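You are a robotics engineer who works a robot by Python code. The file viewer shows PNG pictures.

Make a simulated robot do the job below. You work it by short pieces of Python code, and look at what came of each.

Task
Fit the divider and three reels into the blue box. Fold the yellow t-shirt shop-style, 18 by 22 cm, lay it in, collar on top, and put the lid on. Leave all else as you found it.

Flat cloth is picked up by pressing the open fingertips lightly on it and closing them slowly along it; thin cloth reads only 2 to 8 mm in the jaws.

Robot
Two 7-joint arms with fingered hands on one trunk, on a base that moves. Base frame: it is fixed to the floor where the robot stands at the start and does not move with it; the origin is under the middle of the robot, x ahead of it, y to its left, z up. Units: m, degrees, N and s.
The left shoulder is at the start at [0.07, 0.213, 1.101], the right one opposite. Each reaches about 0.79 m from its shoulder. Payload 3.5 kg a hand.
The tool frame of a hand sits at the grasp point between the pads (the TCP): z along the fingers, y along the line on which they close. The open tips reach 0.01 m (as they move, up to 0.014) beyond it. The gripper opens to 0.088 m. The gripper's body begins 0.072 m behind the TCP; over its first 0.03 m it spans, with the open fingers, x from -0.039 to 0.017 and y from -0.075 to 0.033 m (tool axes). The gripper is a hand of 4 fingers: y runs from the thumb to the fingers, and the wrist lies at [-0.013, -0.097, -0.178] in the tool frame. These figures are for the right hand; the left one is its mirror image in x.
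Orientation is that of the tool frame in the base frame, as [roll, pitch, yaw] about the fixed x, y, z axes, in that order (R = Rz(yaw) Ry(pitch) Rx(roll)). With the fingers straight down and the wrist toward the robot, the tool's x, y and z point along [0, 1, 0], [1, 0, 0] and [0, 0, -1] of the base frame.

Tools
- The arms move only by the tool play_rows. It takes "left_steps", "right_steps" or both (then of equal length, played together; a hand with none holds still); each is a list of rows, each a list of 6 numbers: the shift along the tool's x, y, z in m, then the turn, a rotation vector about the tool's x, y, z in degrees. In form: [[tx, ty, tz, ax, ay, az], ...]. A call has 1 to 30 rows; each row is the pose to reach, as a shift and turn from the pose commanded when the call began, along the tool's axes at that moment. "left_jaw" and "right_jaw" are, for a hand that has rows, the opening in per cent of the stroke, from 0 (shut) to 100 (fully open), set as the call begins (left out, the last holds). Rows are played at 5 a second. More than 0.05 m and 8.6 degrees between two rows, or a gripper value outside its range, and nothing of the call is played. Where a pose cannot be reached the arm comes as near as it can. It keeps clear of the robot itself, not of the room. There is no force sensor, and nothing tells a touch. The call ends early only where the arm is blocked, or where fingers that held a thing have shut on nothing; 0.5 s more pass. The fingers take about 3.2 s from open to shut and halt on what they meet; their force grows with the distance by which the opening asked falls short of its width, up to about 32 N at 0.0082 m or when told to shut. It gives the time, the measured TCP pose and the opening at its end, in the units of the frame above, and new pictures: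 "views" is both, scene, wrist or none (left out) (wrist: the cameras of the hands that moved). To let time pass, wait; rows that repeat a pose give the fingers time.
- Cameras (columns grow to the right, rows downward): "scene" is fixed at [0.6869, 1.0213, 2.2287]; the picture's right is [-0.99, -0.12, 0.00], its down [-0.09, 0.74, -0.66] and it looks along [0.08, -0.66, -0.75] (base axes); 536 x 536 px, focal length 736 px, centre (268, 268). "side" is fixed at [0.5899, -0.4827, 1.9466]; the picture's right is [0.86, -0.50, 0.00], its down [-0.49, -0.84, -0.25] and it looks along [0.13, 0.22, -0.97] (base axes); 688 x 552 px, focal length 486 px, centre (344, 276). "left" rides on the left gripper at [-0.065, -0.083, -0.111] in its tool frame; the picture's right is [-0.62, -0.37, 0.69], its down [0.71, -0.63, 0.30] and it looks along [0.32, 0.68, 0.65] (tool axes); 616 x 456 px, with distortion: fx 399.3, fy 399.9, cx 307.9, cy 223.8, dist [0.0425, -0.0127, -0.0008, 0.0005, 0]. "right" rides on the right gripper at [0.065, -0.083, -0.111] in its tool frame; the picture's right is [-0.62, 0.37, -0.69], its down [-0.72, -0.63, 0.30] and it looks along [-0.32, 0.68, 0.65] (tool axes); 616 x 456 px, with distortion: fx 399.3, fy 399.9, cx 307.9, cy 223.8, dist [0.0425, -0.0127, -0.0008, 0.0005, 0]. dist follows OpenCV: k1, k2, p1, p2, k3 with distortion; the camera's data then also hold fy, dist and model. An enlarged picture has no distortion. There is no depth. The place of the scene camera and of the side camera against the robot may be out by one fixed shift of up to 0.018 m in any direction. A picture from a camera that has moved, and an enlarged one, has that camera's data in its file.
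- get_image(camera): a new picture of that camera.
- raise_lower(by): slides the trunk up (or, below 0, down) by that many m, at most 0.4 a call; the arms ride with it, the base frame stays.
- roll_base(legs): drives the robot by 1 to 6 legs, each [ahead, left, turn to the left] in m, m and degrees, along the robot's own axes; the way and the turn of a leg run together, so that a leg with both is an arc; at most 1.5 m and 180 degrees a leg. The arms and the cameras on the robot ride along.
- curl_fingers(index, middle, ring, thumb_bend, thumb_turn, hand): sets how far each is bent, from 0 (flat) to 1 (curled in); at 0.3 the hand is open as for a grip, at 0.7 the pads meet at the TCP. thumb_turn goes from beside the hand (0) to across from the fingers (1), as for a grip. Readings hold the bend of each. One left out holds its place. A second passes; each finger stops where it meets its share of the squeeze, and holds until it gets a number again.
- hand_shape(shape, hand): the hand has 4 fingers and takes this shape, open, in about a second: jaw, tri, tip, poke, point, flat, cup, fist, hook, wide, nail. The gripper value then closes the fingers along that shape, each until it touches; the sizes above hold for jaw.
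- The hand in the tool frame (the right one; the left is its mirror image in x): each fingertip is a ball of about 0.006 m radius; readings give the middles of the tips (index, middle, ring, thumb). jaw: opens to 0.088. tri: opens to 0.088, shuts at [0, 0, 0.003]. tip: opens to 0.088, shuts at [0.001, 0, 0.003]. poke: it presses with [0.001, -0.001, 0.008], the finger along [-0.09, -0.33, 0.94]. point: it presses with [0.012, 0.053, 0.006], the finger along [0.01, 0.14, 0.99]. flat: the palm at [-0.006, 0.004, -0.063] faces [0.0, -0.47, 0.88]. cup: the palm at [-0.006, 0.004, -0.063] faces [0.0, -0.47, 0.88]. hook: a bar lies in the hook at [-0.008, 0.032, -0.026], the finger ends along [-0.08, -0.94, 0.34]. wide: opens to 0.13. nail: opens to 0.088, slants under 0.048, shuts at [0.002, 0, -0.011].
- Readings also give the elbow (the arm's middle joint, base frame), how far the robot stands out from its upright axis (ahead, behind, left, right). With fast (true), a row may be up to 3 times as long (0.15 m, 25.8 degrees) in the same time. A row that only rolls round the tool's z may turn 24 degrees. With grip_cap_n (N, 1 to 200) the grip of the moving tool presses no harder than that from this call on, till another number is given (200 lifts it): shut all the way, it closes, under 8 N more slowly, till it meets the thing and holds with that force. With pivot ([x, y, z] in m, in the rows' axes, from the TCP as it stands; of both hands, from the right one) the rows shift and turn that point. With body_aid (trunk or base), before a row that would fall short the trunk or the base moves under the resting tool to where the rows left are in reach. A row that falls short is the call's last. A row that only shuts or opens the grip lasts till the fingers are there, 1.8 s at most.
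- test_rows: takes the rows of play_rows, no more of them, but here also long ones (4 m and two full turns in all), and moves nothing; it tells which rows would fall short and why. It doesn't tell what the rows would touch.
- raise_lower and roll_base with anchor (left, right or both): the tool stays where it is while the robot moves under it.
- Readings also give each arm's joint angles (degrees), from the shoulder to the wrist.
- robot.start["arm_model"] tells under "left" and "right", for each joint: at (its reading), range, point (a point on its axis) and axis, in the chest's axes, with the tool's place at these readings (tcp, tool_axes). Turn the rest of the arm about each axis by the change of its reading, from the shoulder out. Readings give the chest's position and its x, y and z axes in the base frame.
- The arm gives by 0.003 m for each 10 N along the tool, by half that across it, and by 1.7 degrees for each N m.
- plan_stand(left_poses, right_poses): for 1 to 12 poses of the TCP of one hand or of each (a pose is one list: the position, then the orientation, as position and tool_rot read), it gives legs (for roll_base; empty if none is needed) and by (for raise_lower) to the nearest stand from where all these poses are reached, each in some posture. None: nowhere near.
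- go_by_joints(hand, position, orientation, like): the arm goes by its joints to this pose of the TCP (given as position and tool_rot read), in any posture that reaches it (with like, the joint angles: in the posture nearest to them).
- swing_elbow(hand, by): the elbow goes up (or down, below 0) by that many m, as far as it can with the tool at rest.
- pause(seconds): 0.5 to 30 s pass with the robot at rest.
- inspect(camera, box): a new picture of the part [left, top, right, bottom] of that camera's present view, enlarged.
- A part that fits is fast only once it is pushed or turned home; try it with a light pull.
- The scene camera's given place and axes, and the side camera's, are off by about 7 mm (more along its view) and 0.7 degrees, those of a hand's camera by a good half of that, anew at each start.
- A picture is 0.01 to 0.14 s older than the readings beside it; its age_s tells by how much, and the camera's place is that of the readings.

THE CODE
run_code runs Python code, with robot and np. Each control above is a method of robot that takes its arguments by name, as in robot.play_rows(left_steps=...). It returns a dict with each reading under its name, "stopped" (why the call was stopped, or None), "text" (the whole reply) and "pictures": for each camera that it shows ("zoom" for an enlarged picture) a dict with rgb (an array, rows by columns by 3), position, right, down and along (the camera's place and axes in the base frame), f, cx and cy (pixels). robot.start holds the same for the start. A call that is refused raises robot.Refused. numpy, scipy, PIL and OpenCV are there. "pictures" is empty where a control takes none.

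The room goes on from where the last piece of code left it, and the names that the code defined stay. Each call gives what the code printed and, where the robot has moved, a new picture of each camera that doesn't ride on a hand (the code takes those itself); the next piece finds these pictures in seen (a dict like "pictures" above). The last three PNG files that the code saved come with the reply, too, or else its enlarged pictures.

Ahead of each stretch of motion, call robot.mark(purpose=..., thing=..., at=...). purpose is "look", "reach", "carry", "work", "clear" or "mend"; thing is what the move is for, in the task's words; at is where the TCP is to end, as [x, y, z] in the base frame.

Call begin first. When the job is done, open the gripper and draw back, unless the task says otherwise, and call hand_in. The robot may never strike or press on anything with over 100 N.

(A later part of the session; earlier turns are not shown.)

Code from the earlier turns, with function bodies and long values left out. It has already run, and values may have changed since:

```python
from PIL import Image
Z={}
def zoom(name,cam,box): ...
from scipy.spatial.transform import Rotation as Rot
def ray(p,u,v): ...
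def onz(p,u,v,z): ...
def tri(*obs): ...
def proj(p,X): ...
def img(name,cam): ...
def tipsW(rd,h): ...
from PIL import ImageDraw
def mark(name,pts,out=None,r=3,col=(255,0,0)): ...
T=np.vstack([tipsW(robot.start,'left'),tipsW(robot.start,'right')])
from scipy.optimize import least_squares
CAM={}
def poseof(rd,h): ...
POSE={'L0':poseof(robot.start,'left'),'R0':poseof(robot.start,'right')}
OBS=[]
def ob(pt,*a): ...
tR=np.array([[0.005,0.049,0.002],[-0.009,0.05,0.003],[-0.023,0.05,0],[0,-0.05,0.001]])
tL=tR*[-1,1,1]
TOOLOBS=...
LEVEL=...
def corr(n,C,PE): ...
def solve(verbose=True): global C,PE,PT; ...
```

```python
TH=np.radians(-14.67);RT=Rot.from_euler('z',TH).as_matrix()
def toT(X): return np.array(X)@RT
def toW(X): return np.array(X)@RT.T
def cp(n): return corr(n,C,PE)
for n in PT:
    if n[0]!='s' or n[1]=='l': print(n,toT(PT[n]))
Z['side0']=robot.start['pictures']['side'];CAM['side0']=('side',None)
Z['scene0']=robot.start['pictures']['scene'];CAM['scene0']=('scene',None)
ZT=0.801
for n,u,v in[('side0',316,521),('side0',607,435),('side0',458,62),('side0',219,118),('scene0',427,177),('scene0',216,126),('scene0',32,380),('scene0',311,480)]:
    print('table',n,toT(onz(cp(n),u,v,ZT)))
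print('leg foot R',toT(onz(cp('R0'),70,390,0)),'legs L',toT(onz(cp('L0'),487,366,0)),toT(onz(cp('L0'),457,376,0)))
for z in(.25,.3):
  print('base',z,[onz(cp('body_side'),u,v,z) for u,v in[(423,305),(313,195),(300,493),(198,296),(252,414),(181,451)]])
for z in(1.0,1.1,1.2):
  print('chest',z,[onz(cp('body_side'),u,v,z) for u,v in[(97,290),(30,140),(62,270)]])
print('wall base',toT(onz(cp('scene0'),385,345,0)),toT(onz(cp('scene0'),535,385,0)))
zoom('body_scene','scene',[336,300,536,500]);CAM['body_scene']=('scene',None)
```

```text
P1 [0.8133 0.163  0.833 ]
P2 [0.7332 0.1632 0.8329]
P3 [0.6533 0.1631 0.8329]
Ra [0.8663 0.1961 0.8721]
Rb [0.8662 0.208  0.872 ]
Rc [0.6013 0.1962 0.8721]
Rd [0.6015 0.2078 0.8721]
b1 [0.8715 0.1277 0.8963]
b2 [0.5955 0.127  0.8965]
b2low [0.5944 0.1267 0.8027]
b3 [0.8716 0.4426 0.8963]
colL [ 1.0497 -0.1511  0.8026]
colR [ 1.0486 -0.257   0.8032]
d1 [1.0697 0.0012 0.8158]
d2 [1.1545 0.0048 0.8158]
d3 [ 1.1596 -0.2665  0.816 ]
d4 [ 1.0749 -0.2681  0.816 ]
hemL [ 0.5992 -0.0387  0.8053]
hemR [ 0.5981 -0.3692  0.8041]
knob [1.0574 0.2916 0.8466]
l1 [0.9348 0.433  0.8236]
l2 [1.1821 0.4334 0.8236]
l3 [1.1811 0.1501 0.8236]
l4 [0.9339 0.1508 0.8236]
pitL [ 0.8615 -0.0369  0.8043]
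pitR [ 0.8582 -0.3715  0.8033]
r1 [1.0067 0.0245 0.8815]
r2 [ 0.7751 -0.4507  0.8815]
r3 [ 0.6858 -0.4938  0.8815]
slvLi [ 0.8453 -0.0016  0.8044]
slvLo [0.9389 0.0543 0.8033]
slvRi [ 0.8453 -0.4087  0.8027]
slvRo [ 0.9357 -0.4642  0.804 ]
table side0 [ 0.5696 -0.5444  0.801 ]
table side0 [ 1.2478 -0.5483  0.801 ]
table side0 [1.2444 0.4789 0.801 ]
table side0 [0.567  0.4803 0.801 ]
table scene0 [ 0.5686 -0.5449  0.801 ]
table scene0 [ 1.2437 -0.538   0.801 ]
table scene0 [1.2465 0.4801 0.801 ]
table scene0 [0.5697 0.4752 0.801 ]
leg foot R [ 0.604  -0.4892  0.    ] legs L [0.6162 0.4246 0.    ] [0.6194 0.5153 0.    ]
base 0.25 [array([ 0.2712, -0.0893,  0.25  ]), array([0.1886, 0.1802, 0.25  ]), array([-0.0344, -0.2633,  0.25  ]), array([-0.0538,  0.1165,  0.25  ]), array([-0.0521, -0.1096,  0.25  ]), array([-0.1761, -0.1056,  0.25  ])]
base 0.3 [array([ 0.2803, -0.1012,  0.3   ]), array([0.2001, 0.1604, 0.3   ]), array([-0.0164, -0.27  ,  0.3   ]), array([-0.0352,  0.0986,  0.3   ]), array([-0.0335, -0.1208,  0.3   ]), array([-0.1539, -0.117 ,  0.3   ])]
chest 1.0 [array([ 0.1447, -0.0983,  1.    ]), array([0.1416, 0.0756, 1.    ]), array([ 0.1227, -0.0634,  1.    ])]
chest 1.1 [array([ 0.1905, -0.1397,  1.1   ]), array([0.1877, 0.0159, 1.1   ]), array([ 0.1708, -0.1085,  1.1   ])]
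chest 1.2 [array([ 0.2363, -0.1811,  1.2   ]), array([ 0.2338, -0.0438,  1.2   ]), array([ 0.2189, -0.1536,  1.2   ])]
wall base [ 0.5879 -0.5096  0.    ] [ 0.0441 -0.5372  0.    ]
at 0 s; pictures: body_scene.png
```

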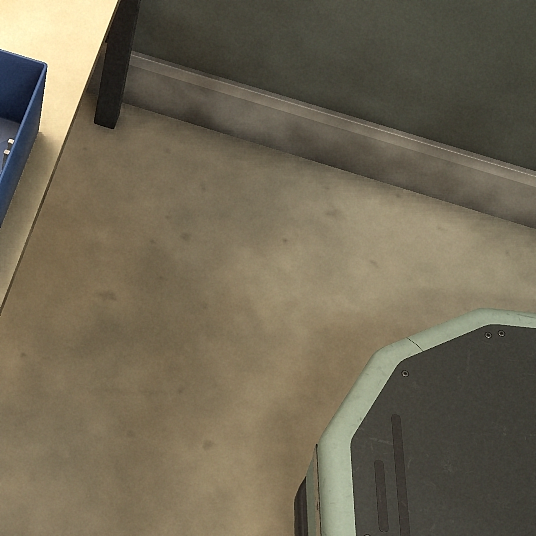

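```python
AM=robot.start['arm_model']
def fk(h,q):
    m=AM[h];R=np.eye(3);t=np.zeros(3);pts=[];axs=[]
    for i in range(7):
        p=np.array(m['point'][i]);a=np.array(m['axis'][i]);a=a/np.linalg.norm(a)
        pts.append(R@p+t);axs.append(R@a)
        Ri=Rot.from_rotvec(a*np.radians(q[i]-m['at'][i])).as_matrix()
        t=t+R@(p-Ri@p);R=R@Ri
    return R@np.array(m['tcp'])+t,R@np.array(m['tool_axes']).T,np.array(pts),np.array(axs)
r=robot.test_rows(right_steps=[[0,0.1,0,0,0,0],[0,0.3,0.2,0,0,0],[0,0.5,0.2,0,0,0]])
print(r)
r=robot.plan_stand(right_poses=[list(toW([1.115,-0.19,0.815]))+[180,0,75.3]])
print(r)
for h in('left','right'):
    print(h,fk(h,[0,0,0,2,0,0,0])[:3])
zoom('wall_scene','scene',[350,130,450,230]);CAM['wall_scene']=('scene',None)
zoom('wall_side','side',[500,370,688,521]);CAM['wall_side']=('side',None)
zoom('wall_scene2','scene',[150,20,290,160]);CAM['wall_scene2']=('scene',None)
```

```text
{'stopped': None, 'text': 'right hand would fall short: row 3 (row 3: the arm is stretched; short by 0.135 m and 0.0 degrees; no clear posture reaches the last pose from here; it does with the base 0.2 m ahead and 0.0 to the left; with body_aid the robot looks for a place from which the rows are in reach)\nright fingertips at the last pose, as now bent (base frame): [[0.889, -0.425, 0.853], [0.89, -0.439, 0.852], [0.89, -0.453, 0.855], [0.79, -0.431, 0.854]]', 'right hand would fall short': 'row 3 (row 3: the arm is stretched; short by 0.135 m and 0.0 degrees; no clear posture reaches the last pose from here; it does with the base 0.2 m ahead and 0.0 to the left; with body_aid the robot looks for a place from which the rows are in reach)', 'right fingertips at the last pose, as now bent (base frame)': [[0.889, -0.425, 0.853], [0.89, -0.439, 0.852], [0.89, -0.453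, 0.855], [0.79, -0.431, 0.854]], 'pictures': {}}
{'stopped': None, 'text': 'legs: [[0.45, -0.075, 0.0]]\nby: 0.0', 'legs': [[0.45, -0.075, 0.0]], 'by': 0.0, 'pictures': {}}
left (array([ 0.0226,  0.2007, -0.7891]), array([[-0.    ,  0.7785, -0.6276],
       [ 1.    , -0.0007, -0.0009],
       [-0.0012, -0.6276, -0.7785]]), array([[ 0.0676,  0.1467,  0.0001],
       [ 0.0676,  0.2142,  0.    ],
       [ 0.0679,  0.2141, -0.0885],
       [ 0.0395,  0.2139, -0.2952],
       [ 0.0612,  0.2136, -0.5177],
       [ 0.0588,  0.2135, -0.5899],
       [ 0.057 ,  0.2135, -0.6449]]))
right (array([ 0.0224, -0.1999, -0.7884]), array([[-0.0001,  0.7785, -0.6276],
       [ 1.    , -0.0006, -0.0009],
       [-0.001 , -0.6276, -0.7785]]), array([[ 0.0676, -0.1441,  0.0005],
       [ 0.0676, -0.2115,  0.0006],
       [ 0.0678, -0.2117, -0.0879],
       [ 0.0393, -0.2119, -0.2945],
       [ 0.061 , -0.2122, -0.5168],
       [ 0.0586, -0.2123, -0.5891],
       [ 0.0568, -0.2123, -0.6441]]))
at 0 s; pictures: scene, side, wall_scene.png, wall_side.png, wall_scene2.png
```

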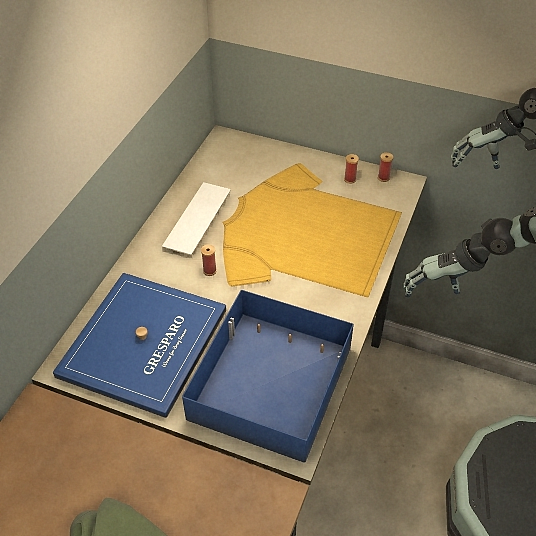

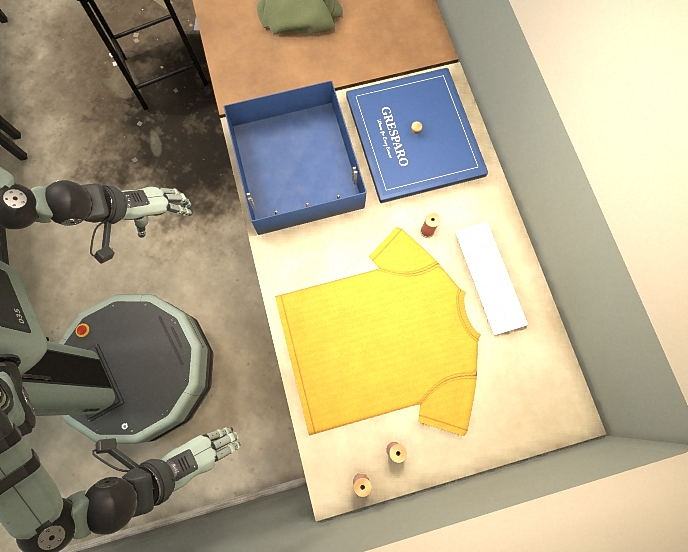

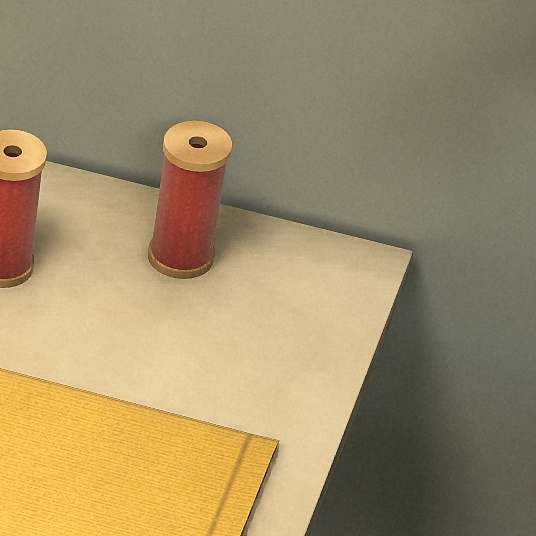

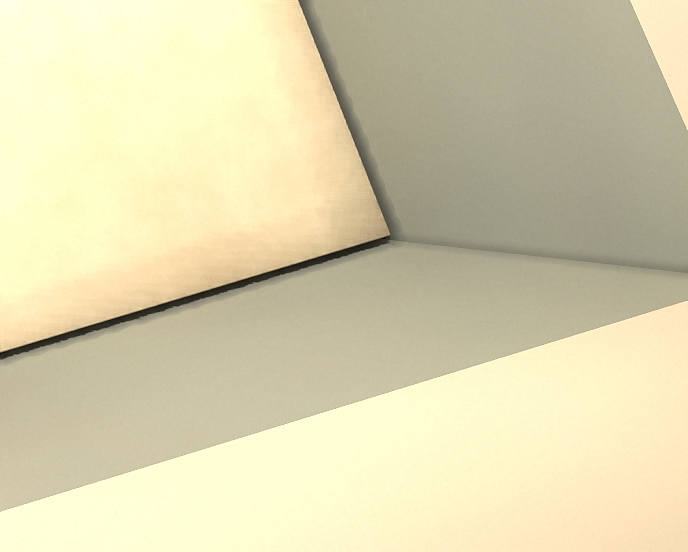

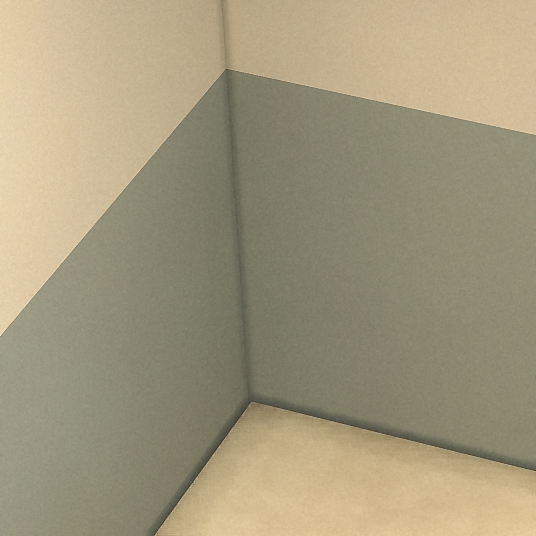

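```python
for z in(1.1,1.15,1.2,1.25):
    print(z,toT(onz(cp('wall_side'),0,511,z)),toT(onz(cp('wall_side'),688,301,z)),toT(onz(cp('wall_scene2'),227,69,z)),toT(onz(cp('wall_scene2'),536,135,z)))
def zoomat(name,cam,X,half=25):
    base=cp(cam+'0');u,v=proj(base,X);H,W=base['rgb'].shape[:2];hx=half*W/H
    p=zoom(name,cam,[int(round(u-hx)),int(round(v-half)),int(round(u+hx)),int(round(v+half))]);CAM[name]=(cam,None);return p
zoomat('dA_scene','scene',(PT['d1']+PT['d2'])/2,25)
zoomat('dB_scene','scene',(PT['d3']+PT['d4'])/2,25)
zoom('dB_R','right',[335,60,405,112]);CAM['dB_R']=('right','R0')
```

```text
1.1 [ 0.8893 -0.5515  1.1   ] [ 1.2208 -0.5526  1.1   ] [ 1.2533 -0.5508  1.1   ] [ 1.0073 -0.5523  1.1   ]
1.15 [ 0.8774 -0.5385  1.15  ] [ 1.1895 -0.5396  1.15  ] [ 1.2156 -0.4757  1.15  ] [ 0.9804 -0.4771  1.15  ]
1.2 [ 0.8655 -0.5255  1.2   ] [ 1.1582 -0.5265  1.2   ] [ 1.1778 -0.4006  1.2   ] [ 0.9535 -0.402   1.2   ]
1.25 [ 0.8536 -0.5124  1.25  ] [ 1.1268 -0.5134  1.25  ] [ 1.1401 -0.3255  1.25  ] [ 0.9266 -0.3268  1.25  ]
at 0 s; pictures: dA_scene.png, dB_scene.png, dB_R.png
```

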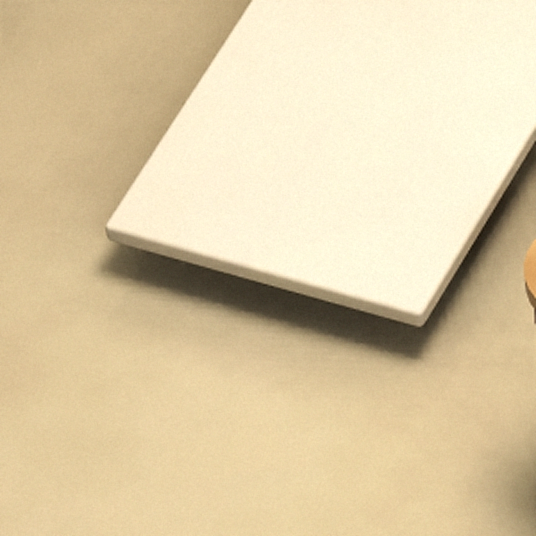

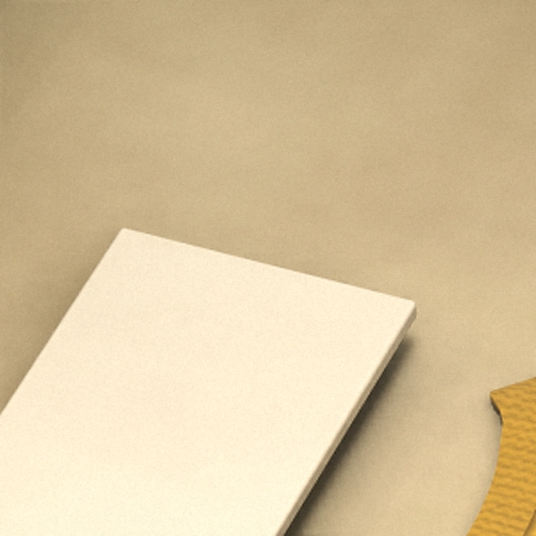

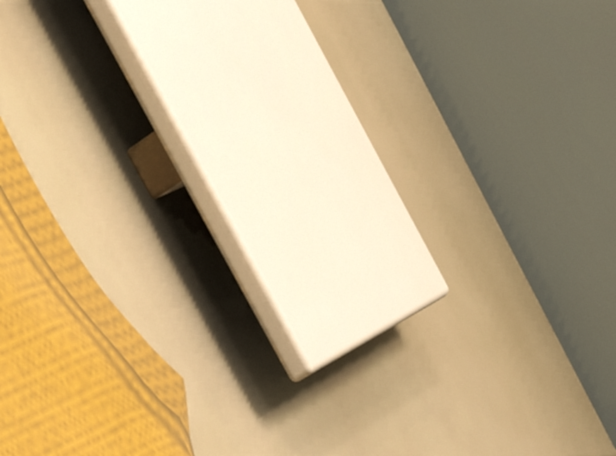

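```python
print('blocks',toT(onz(cp('div_R'),100,8,0.805)),toT(onz(cp('div_R'),278,322,0.805)))
print([toT(onz(cp(n),u,v,.8158)) for n,u,v in[('dA_scene',424,315),('dA_scene',105,228),('dB_scene',123,228),('dB_scene',416,302)]])
def Rx(a): return Rot.from_euler('x',a,degrees=True).as_matrix()
def Ry(a): return Rot.from_euler('y',a,degrees=True).as_matrix()
def Rz(a): return Rot.from_euler('z',a,degrees=True).as_matrix()
def down(yaw=90,pitch=0,roll=0):
    "table frame; yaw 90: tool y ahead; pitch>0 raises the fingers toward tool y"
    return Rz(yaw)@Rx(180)@Rx(-pitch)@Ry(roll)
def ik(h,p,R,q0,w=0.02):
    lo,hi=np.array(AM[h]['range']).T;q0=np.array(q0,float)
    def f(q):
        t,M,_,_=fk(h,q)
        return np.r_[(t-p)*100,Rot.from_matrix(M@R.T).as_rotvec()*20,(q-q0)*w*0.05]
    s=least_squares(f,np.clip(q0,lo+3.1,hi-3.1),bounds=(lo+3,hi-3));e=f(s.x)
    return s.x,np.linalg.norm(e[:3])/100,np.degrees(np.linalg.norm(e[3:6])/20)
def plan(h,stand,poses,q0,zc=1.10,n=6,show=True):
    u0,v0,hd=stand;B=Rz(hd);o=np.array([u0,v0,zc]);q=np.array(q0,float)
    t,M,_,_=fk(h,q);t=o+B@t;M=B@M
    for p,R in poses:
        p=np.array(p,float);rv=Rot.from_matrix(R@M.T).as_rotvec();worst=0
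        for s in np.linspace(0,1,n+1)[1:]:
            q,e,a=ik(h,B.T@(t+(p-t)*s-o),B.T@Rot.from_rotvec(rv*s).as_matrix()@M,q);worst=max(worst,e+a*.005)
        t,M=p,R;P=fk(h,q)[2]
        if show: print(h,p,'q',q.round(0),'err %.3f'%worst,'elbow',(o+B@P[3]).round(2),'wrist',(o+B@P[4]).round(2))
    return q
qL=robot.start['left_joint angles'];qR=robot.start['right_joint angles']
SA=(0.41,0.05,0)
plan('right',SA,[([1.115,-0.082,0.9],down()),([1.115,-0.082,0.812],down()),([1.08,-0.082,0.95],down()),([0.8,0.02,1.02],down(180,45)),([0.8,-0.1,1.05],down(150,20))],qR)
plan('left',SA,[([0.87,0.12,1.08],down(0,45)),([0.87,0.04,1.04],down(0,45)),([0.75,0.2,1.0],down(0)),([0.75,0.2,0.87],down(0)),([0.75,0.2,.98],down(0)),([1.0,0.02,.87],down(60)),([0.813,0.163,.87],down(90)),([1.057,0.29,.84],down(90))],qL)
```

```text
blocks [ 1.0743 -0.0569  0.805 ] [ 1.0817 -0.2116  0.805 ]
[array([1.0693, 0.0014, 0.8158]), array([1.1553, 0.004 , 0.8158]), array([ 1.1601, -0.2674,  0.8158]), array([ 1.0751, -0.2694,  0.8158])]
right [ 1.115 -0.082  0.9  ] q [113. -17. -25.  55. -22. -20.  31.] err 0.000 elbow [ 0.75 -0.08  1.19] wrist [ 0.96 -0.11  1.12]
right [ 1.115 -0.082  0.812] q [102. -17. -26.  50. -17. -14.  30.] err 0.000 elbow [ 0.76 -0.09  1.13] wrist [ 0.96 -0.1   1.04]
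right [ 1.08  -0.082  0.95 ] q [127. -20. -22.  70. -23. -18.  27.] err 0.000 elbow [ 0.72 -0.07  1.25] wrist [ 0.93 -0.1   1.17]
right [0.8  0.02 1.02] q [135.  15.  -7. 117. -81. -18. -75.] err 0.000 elbow [ 0.7  -0.24  1.28] wrist [ 0.79 -0.24  1.08]
right [ 0.8  -0.1   1.05] q [166.   3. -32. 133. -67. -17. -61.] err 0.000 elbow [ 0.57 -0.19  1.38] wrist [ 0.69 -0.28  1.21]
left [0.87 0.12 1.08] q [122.  53.  49. 103. -22. -45. -76.] err 0.000 elbow [0.65 0.49 1.19] wrist [0.83 0.37 1.13]
left [0.87 0.04 1.04] q [115.  41.  51. 104. -24. -32. -80.] err 0.000 elbow [0.7  0.44 1.18] wrist [0.85 0.3  1.1 ]
left [0.75 0.2  1.  ] q [163.  49.  27. 131.  21. -40. -89.] err 0.000 elbow [0.56 0.48 1.29] wrist [0.72 0.33 1.22]
left [0.75 0.2  0.87] q [ 140.   47.   22.  132.   14.  -19. -104.] err 0.000 elbow [0.63 0.47 1.24] wrist [0.74 0.33 1.11]
left [0.75 0.2  0.98] q [160.  49.  26. 132.  20. -36. -91.] err 0.000 elbow [0.57 0.48 1.28] wrist [0.72 0.33 1.2 ]
left [1.   0.02 0.87] q [115.   1.  45.  80.  27.  -2. -33.] err 0.000 elbow [0.75 0.25 1.21] wrist [0.88 0.1  1.1 ]
left [0.813 0.163 0.87 ] q [134.  12.  43. 139.  51.  27.  24.] err 0.000 elbow [0.7  0.3  1.29] wrist [0.7  0.16 1.12]
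left [1.057 0.29  0.84 ] q [115.  23.  30.  78.  24.  -0. -29.] err 0.000 elbow [0.74 0.37 1.19] wrist [0.92 0.3  1.08]
at 0 s; pictures: none, as the robot has not moved
```

```python
from scipy.spatial.transform import Slerp
CMD={};RD=robot.start
def rd2T(rd,h):
    p,R=poseof(rd,h);return toT(p),RT.T@R
def sync(rd,hs=('left','right')):
    for h in hs: CMD[h]=rd2T(rd,h)
def ypr(R):
    e=Rot.from_matrix(R).as_euler('xyz',degrees=True);return np.array([e[2],(180-e[0]+180)%360-180,e[1]]).round(1)
def status(rd=None,hs=('left','right')):
    rd=rd or RD
    b=rd['robot x, y, heading'];print('t',rd['clock'],'stopped',rd['stopped'],'base T',toT([b[0],b[1],0])[:2],round(b[2]+14.67,2),'chest z',rd['chest position'][2])
    for h in hs:
        p,R=rd2T(rd,h);e=''
        if h in CMD: e='err %s %s'%(((p-CMD[h][0])*1000).round(1),np.degrees(Rot.from_matrix(R@CMD[h][1].T).as_rotvec()).round(1))
        print(' ',h,p,ypr(R),'w',rd[h+'_gripper_width'],e,'elbow',toT(rd[h+'_elbow']).round(2),'q',np.round(rd[h+'_joint angles']))
def rows_for(W,step=0.04,ang=6.5,win=1.6,start=None,hold=0):
    "W: hand -> equal long lists of (pos,R[,step]) in table frame"
    hs=list(W);n=len(W[hs[0]]);S=start or CMD
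    P={h:[np.array(S[h][0])]+[np.array(w[0],float) for w in W[h]] for h in hs}
    Q={h:[S[h][1]]+[w[1] for w in W[h]] for h in hs}
    T=[0]
    for i in range(n):
        d=1e-3
        for h in hs:
            st=W[h][i][2] if len(W[h][i])>2 else step
            d=max(d,np.linalg.norm(P[h][i+1]-P[h][i])/st,np.degrees(Rot.from_matrix(Q[h][i+1]@Q[h][i].T).magnitude())/ang)
        T.append(T[-1]+d)
    T=np.array(T);N=max(1,int(np.ceil(T[-1]+win)));T=T*(N-win)/T[-1] if N>win else T*1e-3
    out={};abs_={}
    for h in hs:
        sl=Slerp(T,Rot.from_matrix(np.array(Q[h])));rows=[];ab=[]
        for k in range(1,N+1):
            ts=np.clip(np.linspace(k-win,k,9),0,T[-1]) if k<N else np.array([T[-1]])
            p=np.array([np.interp(ts,T,[q[j] for q in P[h]]).mean() for j in range(3)]);R=sl(ts).mean().as_matrix()
            ab.append((p,R))
        abs_[h]=ab+[ab[-1]]*hold
    return abs_
def rel(ab,s): return [list(map(float,np.r_[s[1].T@(p-s[0]),np.degrees(Rot.from_matrix(s[1].T@R).as_rotvec())])) for p,R in ab]
def test(left=None,right=None,**k):
    W={h:w for h,w in(('left',left),('right',right)) if w};ab=rows_for(W,**k);N=len(next(iter(ab.values())))
    idx=sorted(set(np.linspace(0,N-1,min(N,30)).round().astype(int)))
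    r=robot.test_rows(**{h+'_steps':rel([ab[h][i] for i in idx],CMD[h]) for h in ab});print(N,'rows;',r['text']);return r
def play(ab,lj=None,rj=None,views='none',quiet=False,**kw):
    global RD
    N=len(next(iter(ab.values())));parts=int(np.ceil(N/30));m=int(np.ceil(N/parts))
    for a in range(0,N,m):
        args={h+'_steps':rel(ab[h][a:a+m],CMD[h]) for h in ab}
        if a==0:
            if lj is not None: args['left_jaw']=lj
            if rj is not None: args['right_jaw']=rj
        if a+m>=N and views!='none': args['views']=views
        RD=robot.play_rows(**args,**kw)
        for h in ab: CMD[h]=ab[h][a:a+m][-1]
        if RD['stopped'] or 'short' in RD['text']:
            print(RD['text']);status(RD,list(ab));sync(RD,list(ab));raise RuntimeError('stopped')
    if not quiet: status(RD,list(ab))
    return RD
def go(left=None,right=None,lj=None,rj=None,views='none',step=0.04,ang=6.5,win=1.6,hold=0,**kw):
    W={h:w for h,w in(('left',left),('right',right)) if w}
    return play(rows_for(W,step,ang,win,hold=hold),lj,rj,views,**kw)
def grip(lj=None,rj=None,n=1,**kw):
    return play({h:[CMD[h]]*n for h,j in(('left',lj),('right',rj)) if j is not None},lj,rj,**kw)
def mk(purpose,thing,at): robot.mark(purpose=purpose,thing=thing,at=[round(float(x),4) for x in toW(at)])
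def base():
    b=RD['robot x, y, heading'];return np.r_[toT([b[0],b[1],0])[:2],b[2]+14.67]
def leg_to(u,v,hd,arc=True):
    b=base();d=Rz(b[2]).T@np.array([u-b[0],v-b[1],0]);t=np.radians(hd-b[2])
    if arc and abs(t)>1e-3: d=Rz(-np.degrees(t)/2)@d*(t/2)/np.sin(t/2)
    return [float(d[0]),float(d[1]),float(np.degrees(t))]
DC=np.array([1.115,-0.133,0.813])
mk('reach','divider',[1.114,-0.084,0.812])
RD=robot.hand_shape(shape='wide',hand='right')
l=leg_to(0.41,0.05,0);print(l)
RD=robot.roll_base(legs=[l]);sync(RD);status();print(RD['text'])
```

```text
[0.4106356991063347, -0.006304693079977979, -14.77]
t 4.2 stopped None base T [0.3958 0.0471] 0.27 chest z 1.1007
  left [0.8528 0.0286 1.0581] [89.9 -0.7  0. ] w 0.0876 err [0. 0. 0.] [0. 0. 0.] elbow [0.6  0.23 1.36] q [156.   0.  57. 108.  50. -19.  16.]
  right [ 0.7399 -0.3891  1.0558] [90.3 -0.4 -0.1] w 0.129 err [0. 0. 0.] [0. 0. 0.] elbow [ 0.58 -0.18  1.37] q [158.  -2. -80. 123. -66. -21. -33.]
clock: 4.2
left_position: [0.8322, -0.1883, 1.0581]
left_tool_rot: [-179.3, 0.0, 75.2]
left_gripper_width: 0.0876
left_shape: jaw
left_bend: [0.3, 0.3, 0.3, 0.3, 0.97]
left_fingertips: [[-0.0051, 0.0485, 0.0015], [0.0085, 0.0494, 0.0035], [0.023, 0.0505, -0.0003], [0.0001, -0.0503, 0.0011]]
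left_joint angles: [156.2, 0.0, 56.8, 107.7, 50.1, -19.1, 15.5]
left_elbow: [0.641, 0.0738, 1.3649]
right_position: [0.6172, -0.5638, 1.0558]
right_tool_rot: [-179.6, -0.1, 75.6]
right_gripper_width: 0.129
right_shape: wide
right_bend: [0.13, 0.15, 0.12, 0.0, 1.0]
right_fingertips: [[0.0047, 0.0707, -0.0119], [-0.0096, 0.0705, -0.011], [-0.0223, 0.0709, -0.0146], [-0.0005, -0.0704, -0.0131]]
right_joint angles: [157.6, -2.2, -80.1, 123.2, -65.7, -21.1, -32.9]
right_elbow: [0.519, -0.327, 1.3719]
trunk travel left (down, up): [-0.664, 0.176]
robot x, y, heading: [0.3948, -0.0547, -14.4]
stands out: [0.52, 0.26, 0.28, 0.5]
chest position: [0.3987, -0.0595, 1.1007]
chest axes: [[0.9673, -0.2538, -0.003], [0.2538, 0.9673, 0.0013], [0.0026, -0.002, 1.0]]
at 4 s; pictures: scene, side
```

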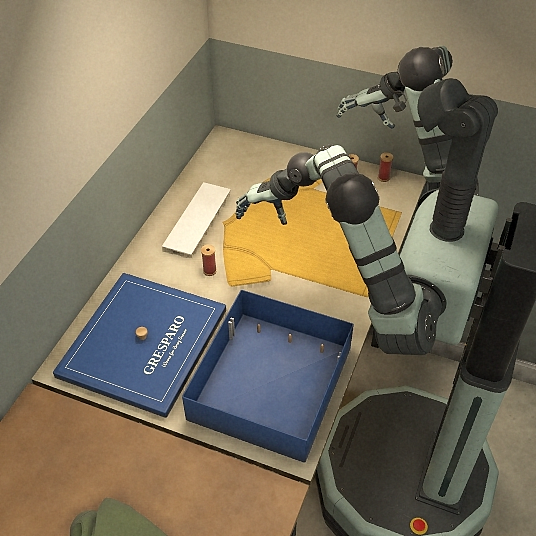

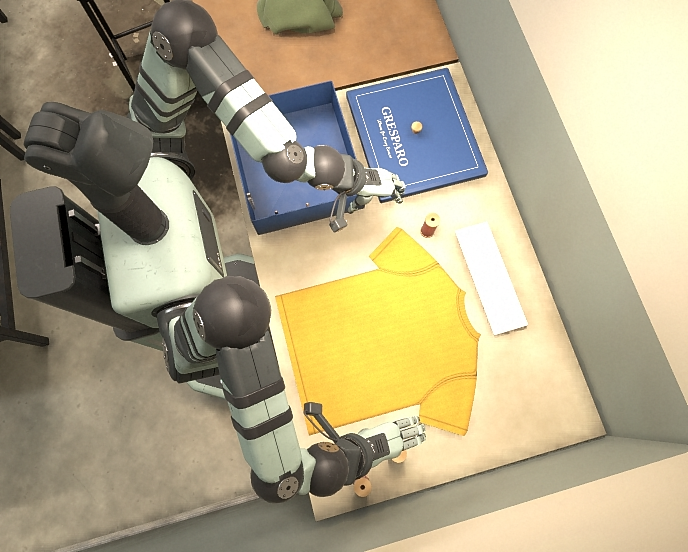

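```python
def true_pose(pid):
    t,R=POSE[pid];e=PE[pid];return t+e[:3],Rot.from_rotvec(e[3:]).as_matrix()@R
SCR={}
for h,pid,k in(('left','L0','sL'),('right','R0','sR')):
    t,R=true_pose(pid);SCR[h]=np.array([R.T@(PT[k+str(i)]-t) for i in(1,2,3)])
print(SCR)
def draw(name,pts,lines=(),out=None,r=3,col=(255,0,0)):
    p=cp(name);im=Image.fromarray(p['rgb']).copy();d=ImageDraw.Draw(im)
    for X in pts:
        u,v=proj(p,X);d.ellipse([u-r,v-r,u+r,v+r],outline=col)
    for a,b in lines: d.line([tuple(proj(p,a)),tuple(proj(p,b))],fill=(0,255,0))
    im.save((out or name)+'.png')
def toolpts(h,rd=None):
    rd=rd or RD;t,R=poseof(rd,h);return np.vstack([t+SCR[h]@R.T,tipsW(rd,h)])
for h,cam in(('right','side'),('left','scene'),('right','scene')):
    P=toolpts(h);zoomat('c_'+h+cam,cam,P.mean(0),45);draw('c_'+h+cam,P)
Rpick=down(91.1);Ppick=DC+Rpick@np.array([0.049,0,0.001])
print(Ppick)
HL=np.array([[-1,0,0],[0,0,-1],[0,-1,0]]).T
def leftfor(pR,RR,back=0): return pR+RR@np.array([-0.067,0.0227+back,0]),RR@HL
SA=(0.40,0.043,0)
for yaw,pit,p in[(180,45,[.82,.02,1.02]),(165,35,[.85,.03,1.0]),(160,30,[.85,.05,1.0]),(180,25,[.82,.05,1.0]),(150,45,[.88,.03,1.0])]:
    print(yaw,pit);RR=down(yaw,pit)
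    plan('right',SA,[(p,RR)],[102,-17,-26,50,-17,-14,30]);plan('left',SA,[leftfor(np.array(p),RR)],qL)
```

```text
{'left': array([[ 0.0226,  0.0006, -0.0977],
       [-0.0016,  0.0008, -0.098 ],
       [-0.0018, -0.0247, -0.1159]]), 'right': array([[ 0.0007,  0.0002, -0.0968],
       [-0.0235, -0.    , -0.0965],
       [ 0.0006, -0.0251, -0.1151]])}
[ 1.1141 -0.084   0.812 ]
180 45
right [0.82 0.02 1.02] q [132.  14.  -3. 109. -81. -17. -69.] err 0.000 elbow [ 0.7  -0.24  1.27] wrist [ 0.81 -0.24  1.08]
left [0.887  0.0361 1.0361] q [113.  38.  50.  96. -28. -36. -77.] err 0.000 elbow [0.7  0.42 1.18] wrist [0.86 0.29 1.09]
165 35
right [0.85 0.03 1.  ] q [137.  -3. -14. 114. -81.   3. -63.] err 0.000 elbow [ 0.69 -0.16  1.3 ] wrist [ 0.8  -0.22  1.11]
left [0.9195 0.0306 1.013 ] q [ 87.  27.  72.  63. -37. -66. -70.] err 0.000 elbow [0.74 0.37 1.08] wrist [0.93 0.27 1.01]
160 30
right [0.85 0.05 1.  ] q [142. -13. -15. 117. -79.  11. -55.] err 0.000 elbow [ 0.67 -0.11  1.31] wrist [ 0.79 -0.18  1.14]
left [0.9197 0.0456 1.0113] q [ 79.  24.  86.  55. -34. -79. -71.] err 0.000 elbow [0.74 0.35 1.04] wrist [0.94 0.26 0.99]
180 25
right [0.82 0.05 1.  ] q [140.  -9. -12. 107. -81. -10. -58.] err 0.000 elbow [ 0.68 -0.13  1.31] wrist [ 0.82 -0.18  1.15]
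left [0.887  0.0706 1.0096] q [ 93.  42.  55.  89. -52. -41. -76.] err 0.000 elbow [0.7  0.44 1.1 ] wrist [0.85 0.32 0.97]
150 45
right [0.88 0.03 1.  ] q [133.   2.  -9. 119. -81.  20. -71.] err 0.000 elbow [ 0.7  -0.18  1.28] wrist [ 0.78 -0.21  1.07]
left [0.946  0.0104 1.0161] q [  88.   -3.   80.   11.   -0. -105.  -96.] err 0.002 elbow [0.76 0.22 1.09] wrist [0.98 0.19 1.08]
at 4 s; pictures: c_rightside.png, c_leftscene.png, c_rightscene.png
```

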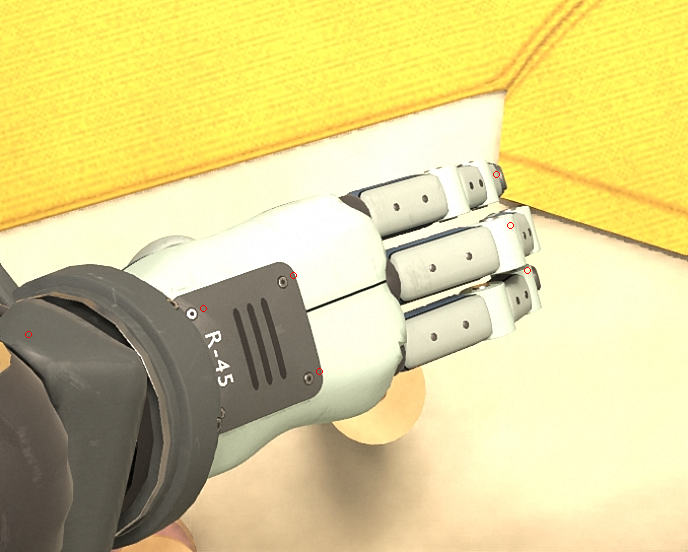

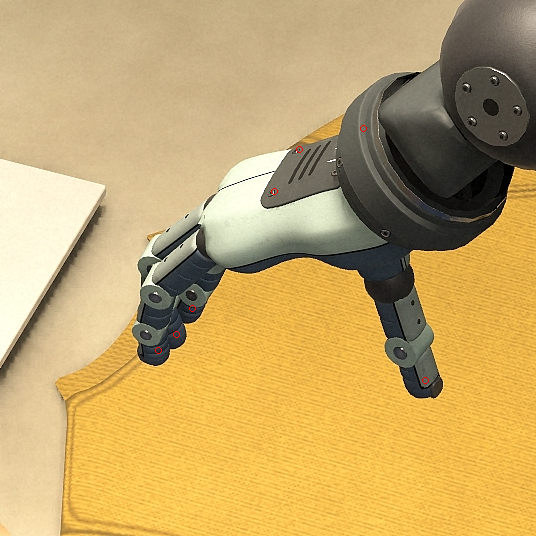

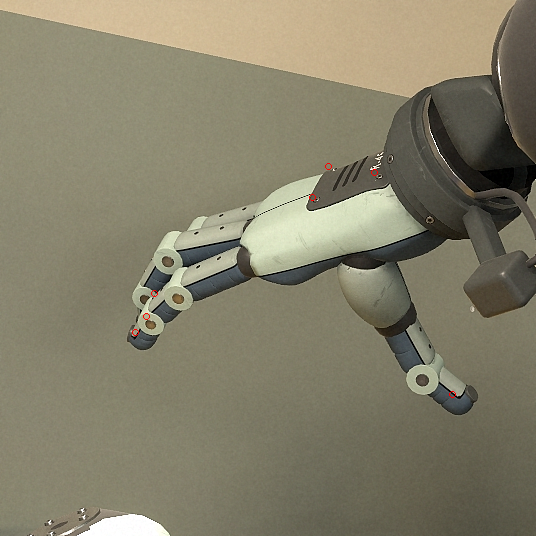

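```python
RH=down(180,45);PH=np.array([.81,.05,1.02])
Lpre=leftfor(PH,RH,0.10);print(Lpre[0])
Lmid=(np.array([0.87,0.13,1.10]),down(30,30))
r=test(left=[Lmid,Lpre],right=[([1.06,-0.12,0.93],Rpick),(Ppick+[0,0,0.035],Rpick)])
r=test(left=[Lmid,Lpre,Lpre,Lpre,Lpre,leftfor(PH,RH,0)],right=[([1.06,-0.12,0.93],Rpick),(Ppick,Rpick),(Ppick+[-.02,0,.09],Rpick),([0.92,-0.05,1.0],down(135,20)),(PH,RH),(PH,RH)])
```

```text
[0.877  0.1368 1.1068]
18 rows; every row is in reach
left fingertips at the last pose, as now bent (base frame): [[0.867, -0.122, 1.141], [0.881, -0.127, 1.141], [0.895, -0.128, 1.143], [0.89, -0.055, 1.072]]
right fingertips at the last pose, as now bent (base frame): [[1.125, -0.374, 0.861], [1.122, -0.388, 0.86], [1.119, -0.402, 0.863], [0.987, -0.346, 0.861]]
38 rows; every row is in reach
left fingertips at the last pose, as now bent (base frame): [[0.85, -0.19, 1.07], [0.863, -0.195, 1.07], [0.877, -0.197, 1.073], [0.873, -0.123, 1.001]]
right fingertips at the last pose, as now bent (base frame): [[0.801, -0.114, 1.079], [0.815, -0.117, 1.079], [0.828, -0.122, 1.081], [0.78, -0.212, 0.981]]
at 4 s; pictures: scene, side
```

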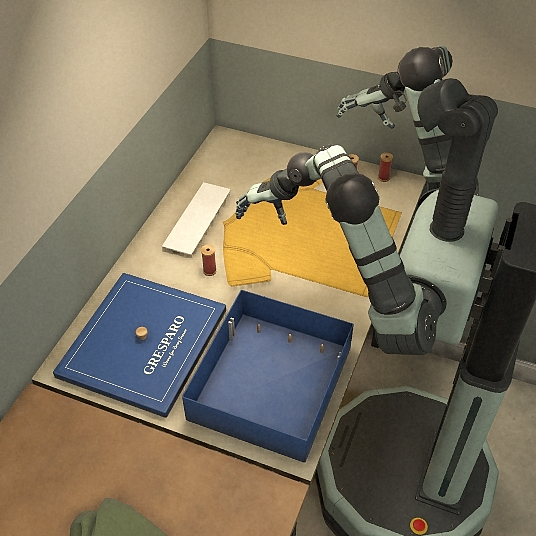

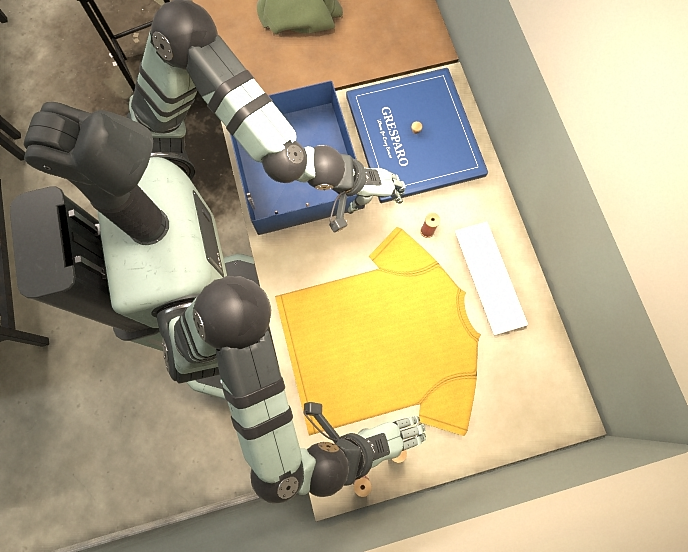

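```python
mk('reach','divider',Ppick)
go(left=[Lmid,Lpre],right=[([1.06,-0.12,0.93],Rpick),(Ppick+[0,0,0.03],Rpick)],lj=45,rj=80)
print(RD['right_fingertips'])
def shot(name,h,box=None):
    pid=name;POSE[pid]=poseof(RD,h)
    if box is None: img(name,h)
    else: zoom(name,h,box)
    CAM[name]=(h,pid)
DV=[toW(x) for x in([1.0693,0.0014,0.8158],[1.1553,0.004,0.8158],[1.1601,-0.2674,0.8158],[1.0751,-0.2694,0.8158])]
DVL=[(DV[i],DV[(i+1)%4]) for i in range(4)]
shot('R1','right');draw('R1',DV+list(tipsW(RD,'right')))
for cam in('side','scene'):
    P=toolpts('right');zoomat('c_'+cam,cam,P.mean(0),50);draw('c_'+cam,P)
```

```text
t 8.9 stopped None base T [0.3958 0.0471] 0.27 chest z 1.1004
  left [0.875  0.138  1.1081] [-0.  45.  -0.1] w 0.0385 err [-2.   1.2  1.3] [-0.  -0.1 -0. ] elbow [0.64 0.48 1.2 ] q [125.  54.  50.  98. -23. -50. -72.]
  right [ 1.1128 -0.083   0.8433] [91.   0.1 -0.1] w 0.1041 err [-1.3  1.   1.3] [ 0.1 -0.1 -0.1] elbow [ 0.75 -0.11  1.16] q [108. -13. -12.  52.  -8. -18.  18.]
[[0.0055, 0.0582, -0.0031], [-0.009, 0.0576, -0.0011], [-0.0235, 0.0584, -0.0047], [0.001, -0.0579, -0.0034]]
at 9 s; pictures: scene, side, R1.png, c_side.png, c_scene.png
```

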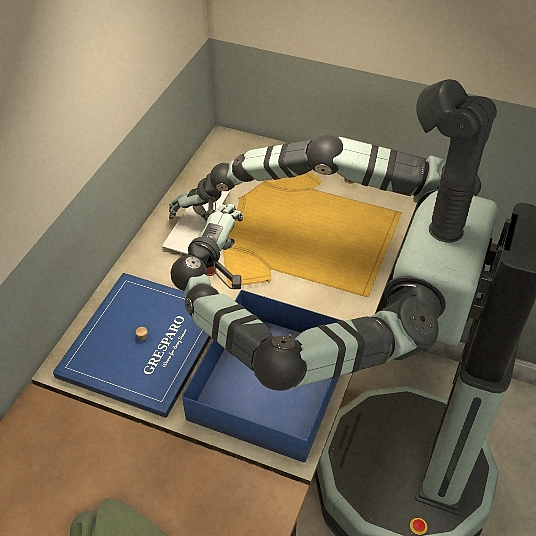

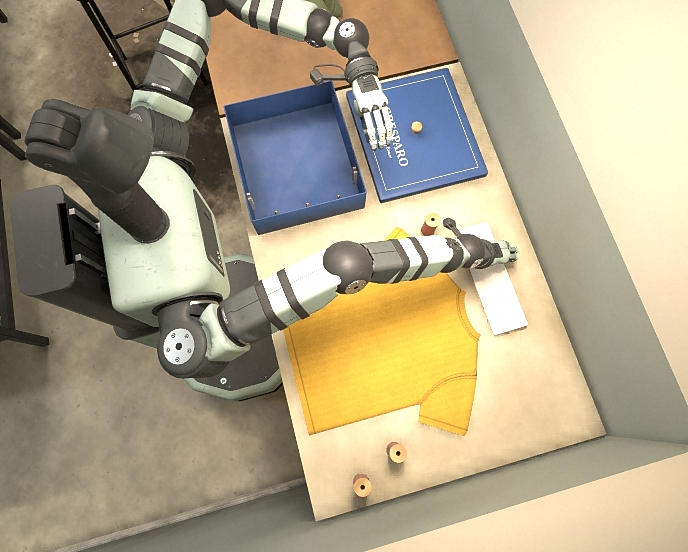

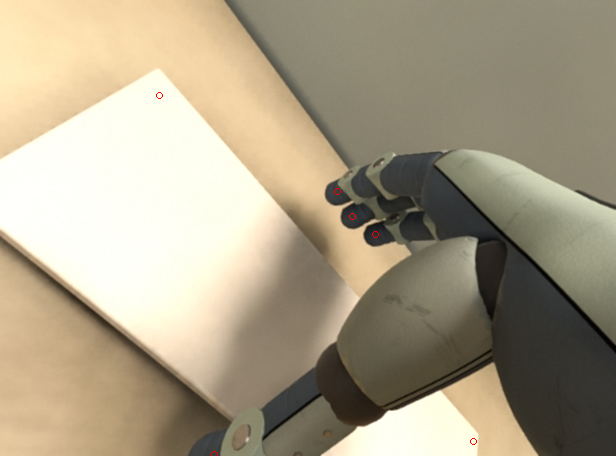

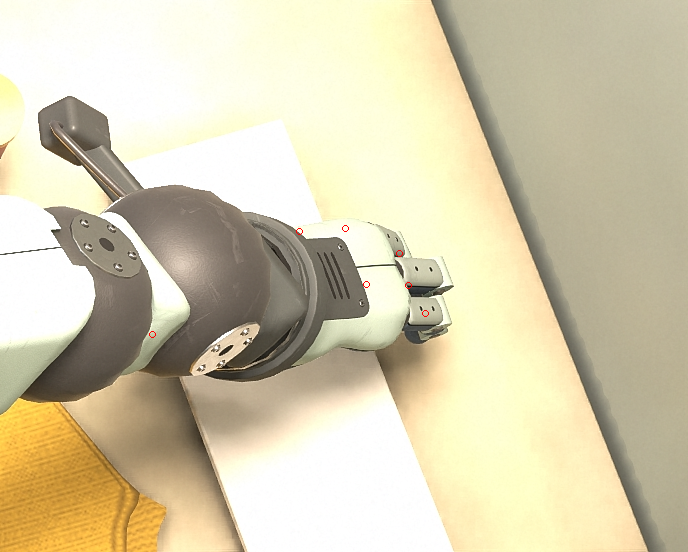

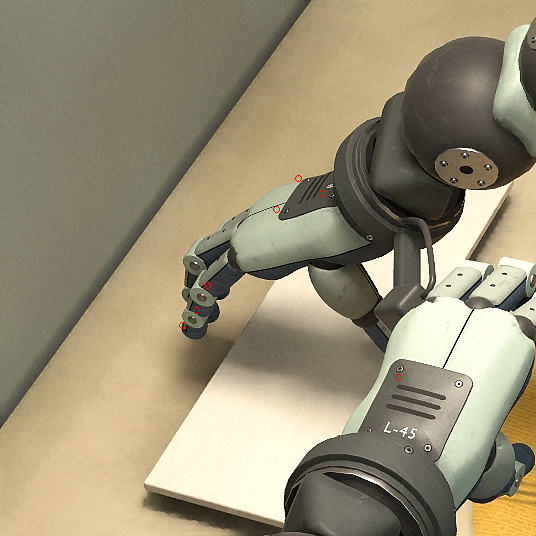

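```python
PINFO={}
def regpose(pid,h,rd=None):
    rd=rd or RD;POSE[pid]=poseof(rd,h);PINFO[pid]=(h,jac(h,rd))
def jac(h,rd):
    t,M,P,Ax=fk(h,rd[h+'_joint angles']);B=np.array(rd['chest axes'],float)
    hd=np.radians(rd['robot x, y, heading'][2]);B=Rot.from_euler('z',hd).as_matrix()
    return np.array([np.r_[B@np.cross(a,t-p),B@a] for p,a in zip(P,Ax)]).T
regpose('L0','left',robot.start);regpose('R0','right',robot.start);regpose('R1','right');regpose('L1','left')
def shot(name,h,box=None,pid=None):
    pid=pid or name
    if pid not in POSE: regpose(pid,h)
    if box is None: img(name,h)
    else: zoom(name,h,box)
    CAM[name]=(h,pid)
# screws as tool-fixed unknowns (right-hand coordinates): 0 index side front, 1 ring side front, 2 index side back, 3 ring side back
OBS[:]=[o for o in OBS if o[0][:2] not in('sL','sR')]
SO=[('L0',1,'hl_side',186,157),('L0',1,'hl_scene',301,209),('L0',0,'hl_side',219,222),('L0',0,'hl_scene',297,155),('L0',2,'hl_side',115,238),('L0',2,'hl_scene',385,124),
('R0',0,'hr_side',230,314),('R0',0,'hr_scene',291,165),('R0',1,'hr_side',270,401),('R0',1,'hr_scene',287,128),('R0',2,'hr_side',117,374),('R0',2,'hr_scene',367,132),('R0',3,'hr_side',157,464),('L0',3,'hl_scene',388,178)]
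Z['c1_side']=Z['c_side'];CAM['c1_side']=CAM['c_side'];Z['c1_scene']=Z['c_scene'];CAM['c1_scene']=CAM['c_scene']
SO+=[('R1',0,'c1_side',340,247),('R1',1,'c1_side',361,303),('R1',0,'c1_scene',287,211),('R1',2,'c1_scene',332,195),
 ('L1',1,'c1_scene',400,369),('L1',0,'c1_scene',459,384),('L1',2,'c1_scene',428,448)]
ob('d2',('R1',159,68,1.5));ob('d3',('R1',478,430,2))
S0=np.array([[0.001,0,-0.097],[-0.023,0,-0.097],[0.001,-0.025,-0.115],[-0.023,-0.025,-0.115]])
def solve(verbose=True,ps=.0012):
    global C,PE,PT,JO,SS
    names=sorted({o[0] for o in OBS});cams=['scene','side','left','right','shift']
    used={o[1] for o in OBS}|{o[2] for o in TOOLOBS}|{o[2] for o in SO}
    pids=sorted({CAM[n][1] for n in used if CAM[n][1]}|{o[0] for o in TOOLOBS}|{o[0] for o in SO})
    x0=[np.concatenate([C[c] for c in cams]),np.zeros(6*len(pids)+14),S0.ravel()]
    for n in names: x0.append(PT[n] if n in PT else tri(*[(Z[o[1]],o[2],o[3]) for o in OBS if o[0]==n])[0])
    x0=np.concatenate(x0)
    def un(x):
        C={c:x[6*i:6*i+6] for i,c in enumerate(cams)};k=6*len(cams)
        E={c:x[k+6*i:k+6*i+6] for i,c in enumerate(pids)};k+=6*len(pids)
        J={'left':x[k:k+7],'right':x[k+7:k+14]};k+=14
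        S=x[k:k+12].reshape(4,3);k+=12
        PE={c:E[c]+PINFO[c][1]@J[PINFO[c][0]] for c in pids}
        return C,PE,{n:x[k+3*i:k+3*i+3] for i,n in enumerate(names)},J,S,E
    def f(x):
        C,PE,P,J,S,E=un(x);r=[];cp={n:corr(n,C,PE) for n in used}
        TP={c:(POSE[c][0]+PE[c][:3],Rot.from_rotvec(PE[c][3:]).as_matrix()@POSE[c][1]) for c in pids}
        for pt,n,u,v,s in OBS: r+=list((proj(cp[n],P[pt])-[u,v])/s)
        for pid,q,n,u,v,s in TOOLOBS: r+=list((proj(cp[n],TP[pid][0]+TP[pid][1]@q)-[u,v])/s)
        for pid,i,n,u,v in SO:
            q=S[i]*([-1,1,1] if PINFO[pid][0]=='left' else 1);r+=list((proj(cp[n],TP[pid][0]+TP[pid][1]@q)-[u,v])/1.2)
        for c in('scene','side'): r+=list(C[c][:3]/.006)+list(C[c][3:]/np.radians(.5))
        for c in('left','right'): r+=list(C[c][:3]/.003)+list(C[c][3:]/np.radians(.3))
        r+=list(C['shift']/.009)+list((S-S0).ravel()/.003)
        for e in E.values(): r+=list(e[:3]/ps)+list(e[3:]/np.radians(.2))
        for j in J.values(): r+=list(j/np.radians(.25))
        for g,s in LEVEL:
            z=np.array([P[n][2] for n in g]);r+=list((z-z.mean())/s)
        return np.array(r)
    s=least_squares(f,x0,x_scale=0.003,loss='soft_l1',f_scale=2,max_nfev=15);C,PE,PT,JO,SS,E=un(s.x)
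    r=f(s.x)
    if verbose:
        print('rms',np.sqrt(np.mean(r**2)))
        for i,o in enumerate(OBS+TOOLOBS+SO):
            if np.abs(r[2*i:2*i+2]).max()>2.2: print('big',o,r[2*i:2*i+2])
        for c in PE: print(c,(toT(PE[c][:3])*1000).round(1),np.degrees(toT(PE[c][3:])).round(2),'rest',(toT(E[c][:3])*1000).round(1))
        print({h:np.degrees(JO[h]).round(2) for h in JO})
    SCR['right']=SS;SCR['left']=SS*[-1,1,1]
solve()
print(C,SS)
for n in ['d1','d2','d3','d4','P1','P3','Ra','Rb','Rc','Rd','hemL','r3','knob']: print(n,toT(PT[n]))
```

```text
rms 0.4140508369265333
L0 [1.7 3.1 0.7] [ 0.2  -0.37  0.58] rest [-0.   0.3 -0.3]
L1 [ 2.3  1.4 -1.7] [0.21 0.39 0.51] rest [0.5 0.1 0.2]
R0 [-0.6  1.  -0.1] [ 0.01 -0.12 -0.16] rest [0.3 0.6 0.9]
R1 [-2.5 -1.7 -4.1] [-0.14  0.37  0.1 ] rest [-0.6 -0.8 -0.9]
{'left': array([ 0.03,  0.03, -0.27, -0.12,  0.26,  0.17,  0.06]), 'right': array([-0.17, -0.05, -0.17,  0.27, -0.13,  0.11, -0.06])}
{'scene': array([-0.0061,  0.0004, -0.0006, -0.0039, -0.0018,  0.0029]), 'side': array([ 0.0019, -0.0028,  0.0029,  0.0047, -0.0078,  0.0068]), 'left': array([ 0.0026,  0.0049,  0.    , -0.0039,  0.0012, -0.0026]), 'right': array([-0.0016, -0.0002,  0.0014, -0.0046, -0.0055,  0.0026]), 'shift': array([-0.0091, -0.0055,  0.0053,  0.    , -0.    , -0.    ])} [[ 0.0011  0.0007 -0.0978]
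 [-0.0232  0.0005 -0.0975]
 [ 0.0012 -0.0247 -0.1159]
 [-0.0232 -0.0248 -0.1159]]
d1 [1.0705 0.0056 0.8177]
d2 [1.1556 0.0097 0.8178]
d3 [ 1.1615 -0.2621  0.8179]
d4 [ 1.0766 -0.264   0.8178]
P1 [0.8133 0.1667 0.8342]
P3 [0.6532 0.1663 0.8341]
Ra [0.8662 0.2    0.8734]
Rb [0.8661 0.2119 0.8734]
Rc [0.6009 0.1993 0.8733]
Rd [0.6011 0.2109 0.8734]
hemL [ 0.5998 -0.036   0.8064]
r3 [ 0.688  -0.4915  0.8826]
knob [1.0572 0.2963 0.8482]
at 9 s; pictures: none, as the robot has not moved
```

```python
def truepose(h,pid=None,rd=None):
    "best estimate of the true pose, table frame"
    rd=rd or RD;t,R=poseof(rd,h);e=jac(h,rd)@JO[h]
    if pid: e=e+PE[pid]-PINFO[pid][1]@JO[h]
    return toT(t+e[:3]),RT.T@Rot.from_rotvec(e[3:]).as_matrix()@R
def aim(h,p,R,pid=None):
    "commanded pose that puts the true tool at p,R (near the present posture)"
    tp,tR=truepose(h,pid);return np.array(p)+CMD[h][0]-tp,R@tR.T@CMD[h][1]
DC=toT(np.mean([PT[k] for k in('d1','d2','d3','d4')],0));print(DC)
Rpick=down(91.25);tgt=aim('right',DC+Rpick@[0.049,0,0.0042],Rpick,'R1');print(tgt[0])
mk('reach','divider',tgt[0])
go(right=[(tgt[0]+[0,0,.015],tgt[1]),tgt],step=0.015)
grip(rj=0,grip_cap_n=22)
print(RD['right_fingertips'],RD['right_bend'])
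shot('R2','right')
zoomat('c2_scene','scene',toW(DC),50)
```

```text
[ 1.1161 -0.1277  0.8178]
[ 1.1187 -0.0781  0.8164]
t 10.0 stopped None base T [0.3958 0.0471] 0.27 chest z 1.1004
  right [ 1.118  -0.0774  0.8176] [90.9  0.  -0.2] w 0.1041 err [-0.7  0.7  1.2] [ 0.2  0.3 -0.4] elbow [ 0.76 -0.11  1.13] q [102. -12. -12.  46.  -7. -19.  18.]
t 11.8 stopped None base T [0.3958 0.0471] 0.27 chest z 1.1004
  right [ 1.1177 -0.0772  0.8191] [91.3  0.2 -0.1] w 0.0795 err [-1.1  0.9  2.7] [ 0.1  0.1 -0. ] elbow [ 0.76 -0.11  1.13] q [102. -12. -12.  46.  -7. -19.  18.]
[[0.0044, 0.048, 0.0028], [-0.0098, 0.0453, 0.0032], [-0.0236, 0.045, -0.0007], [0.0, -0.0496, 0.0008]] [0.3, 0.35, 0.34, 0.3, 0.97]
at 12 s; pictures: scene, side, R2.png, c2_scene.png
```

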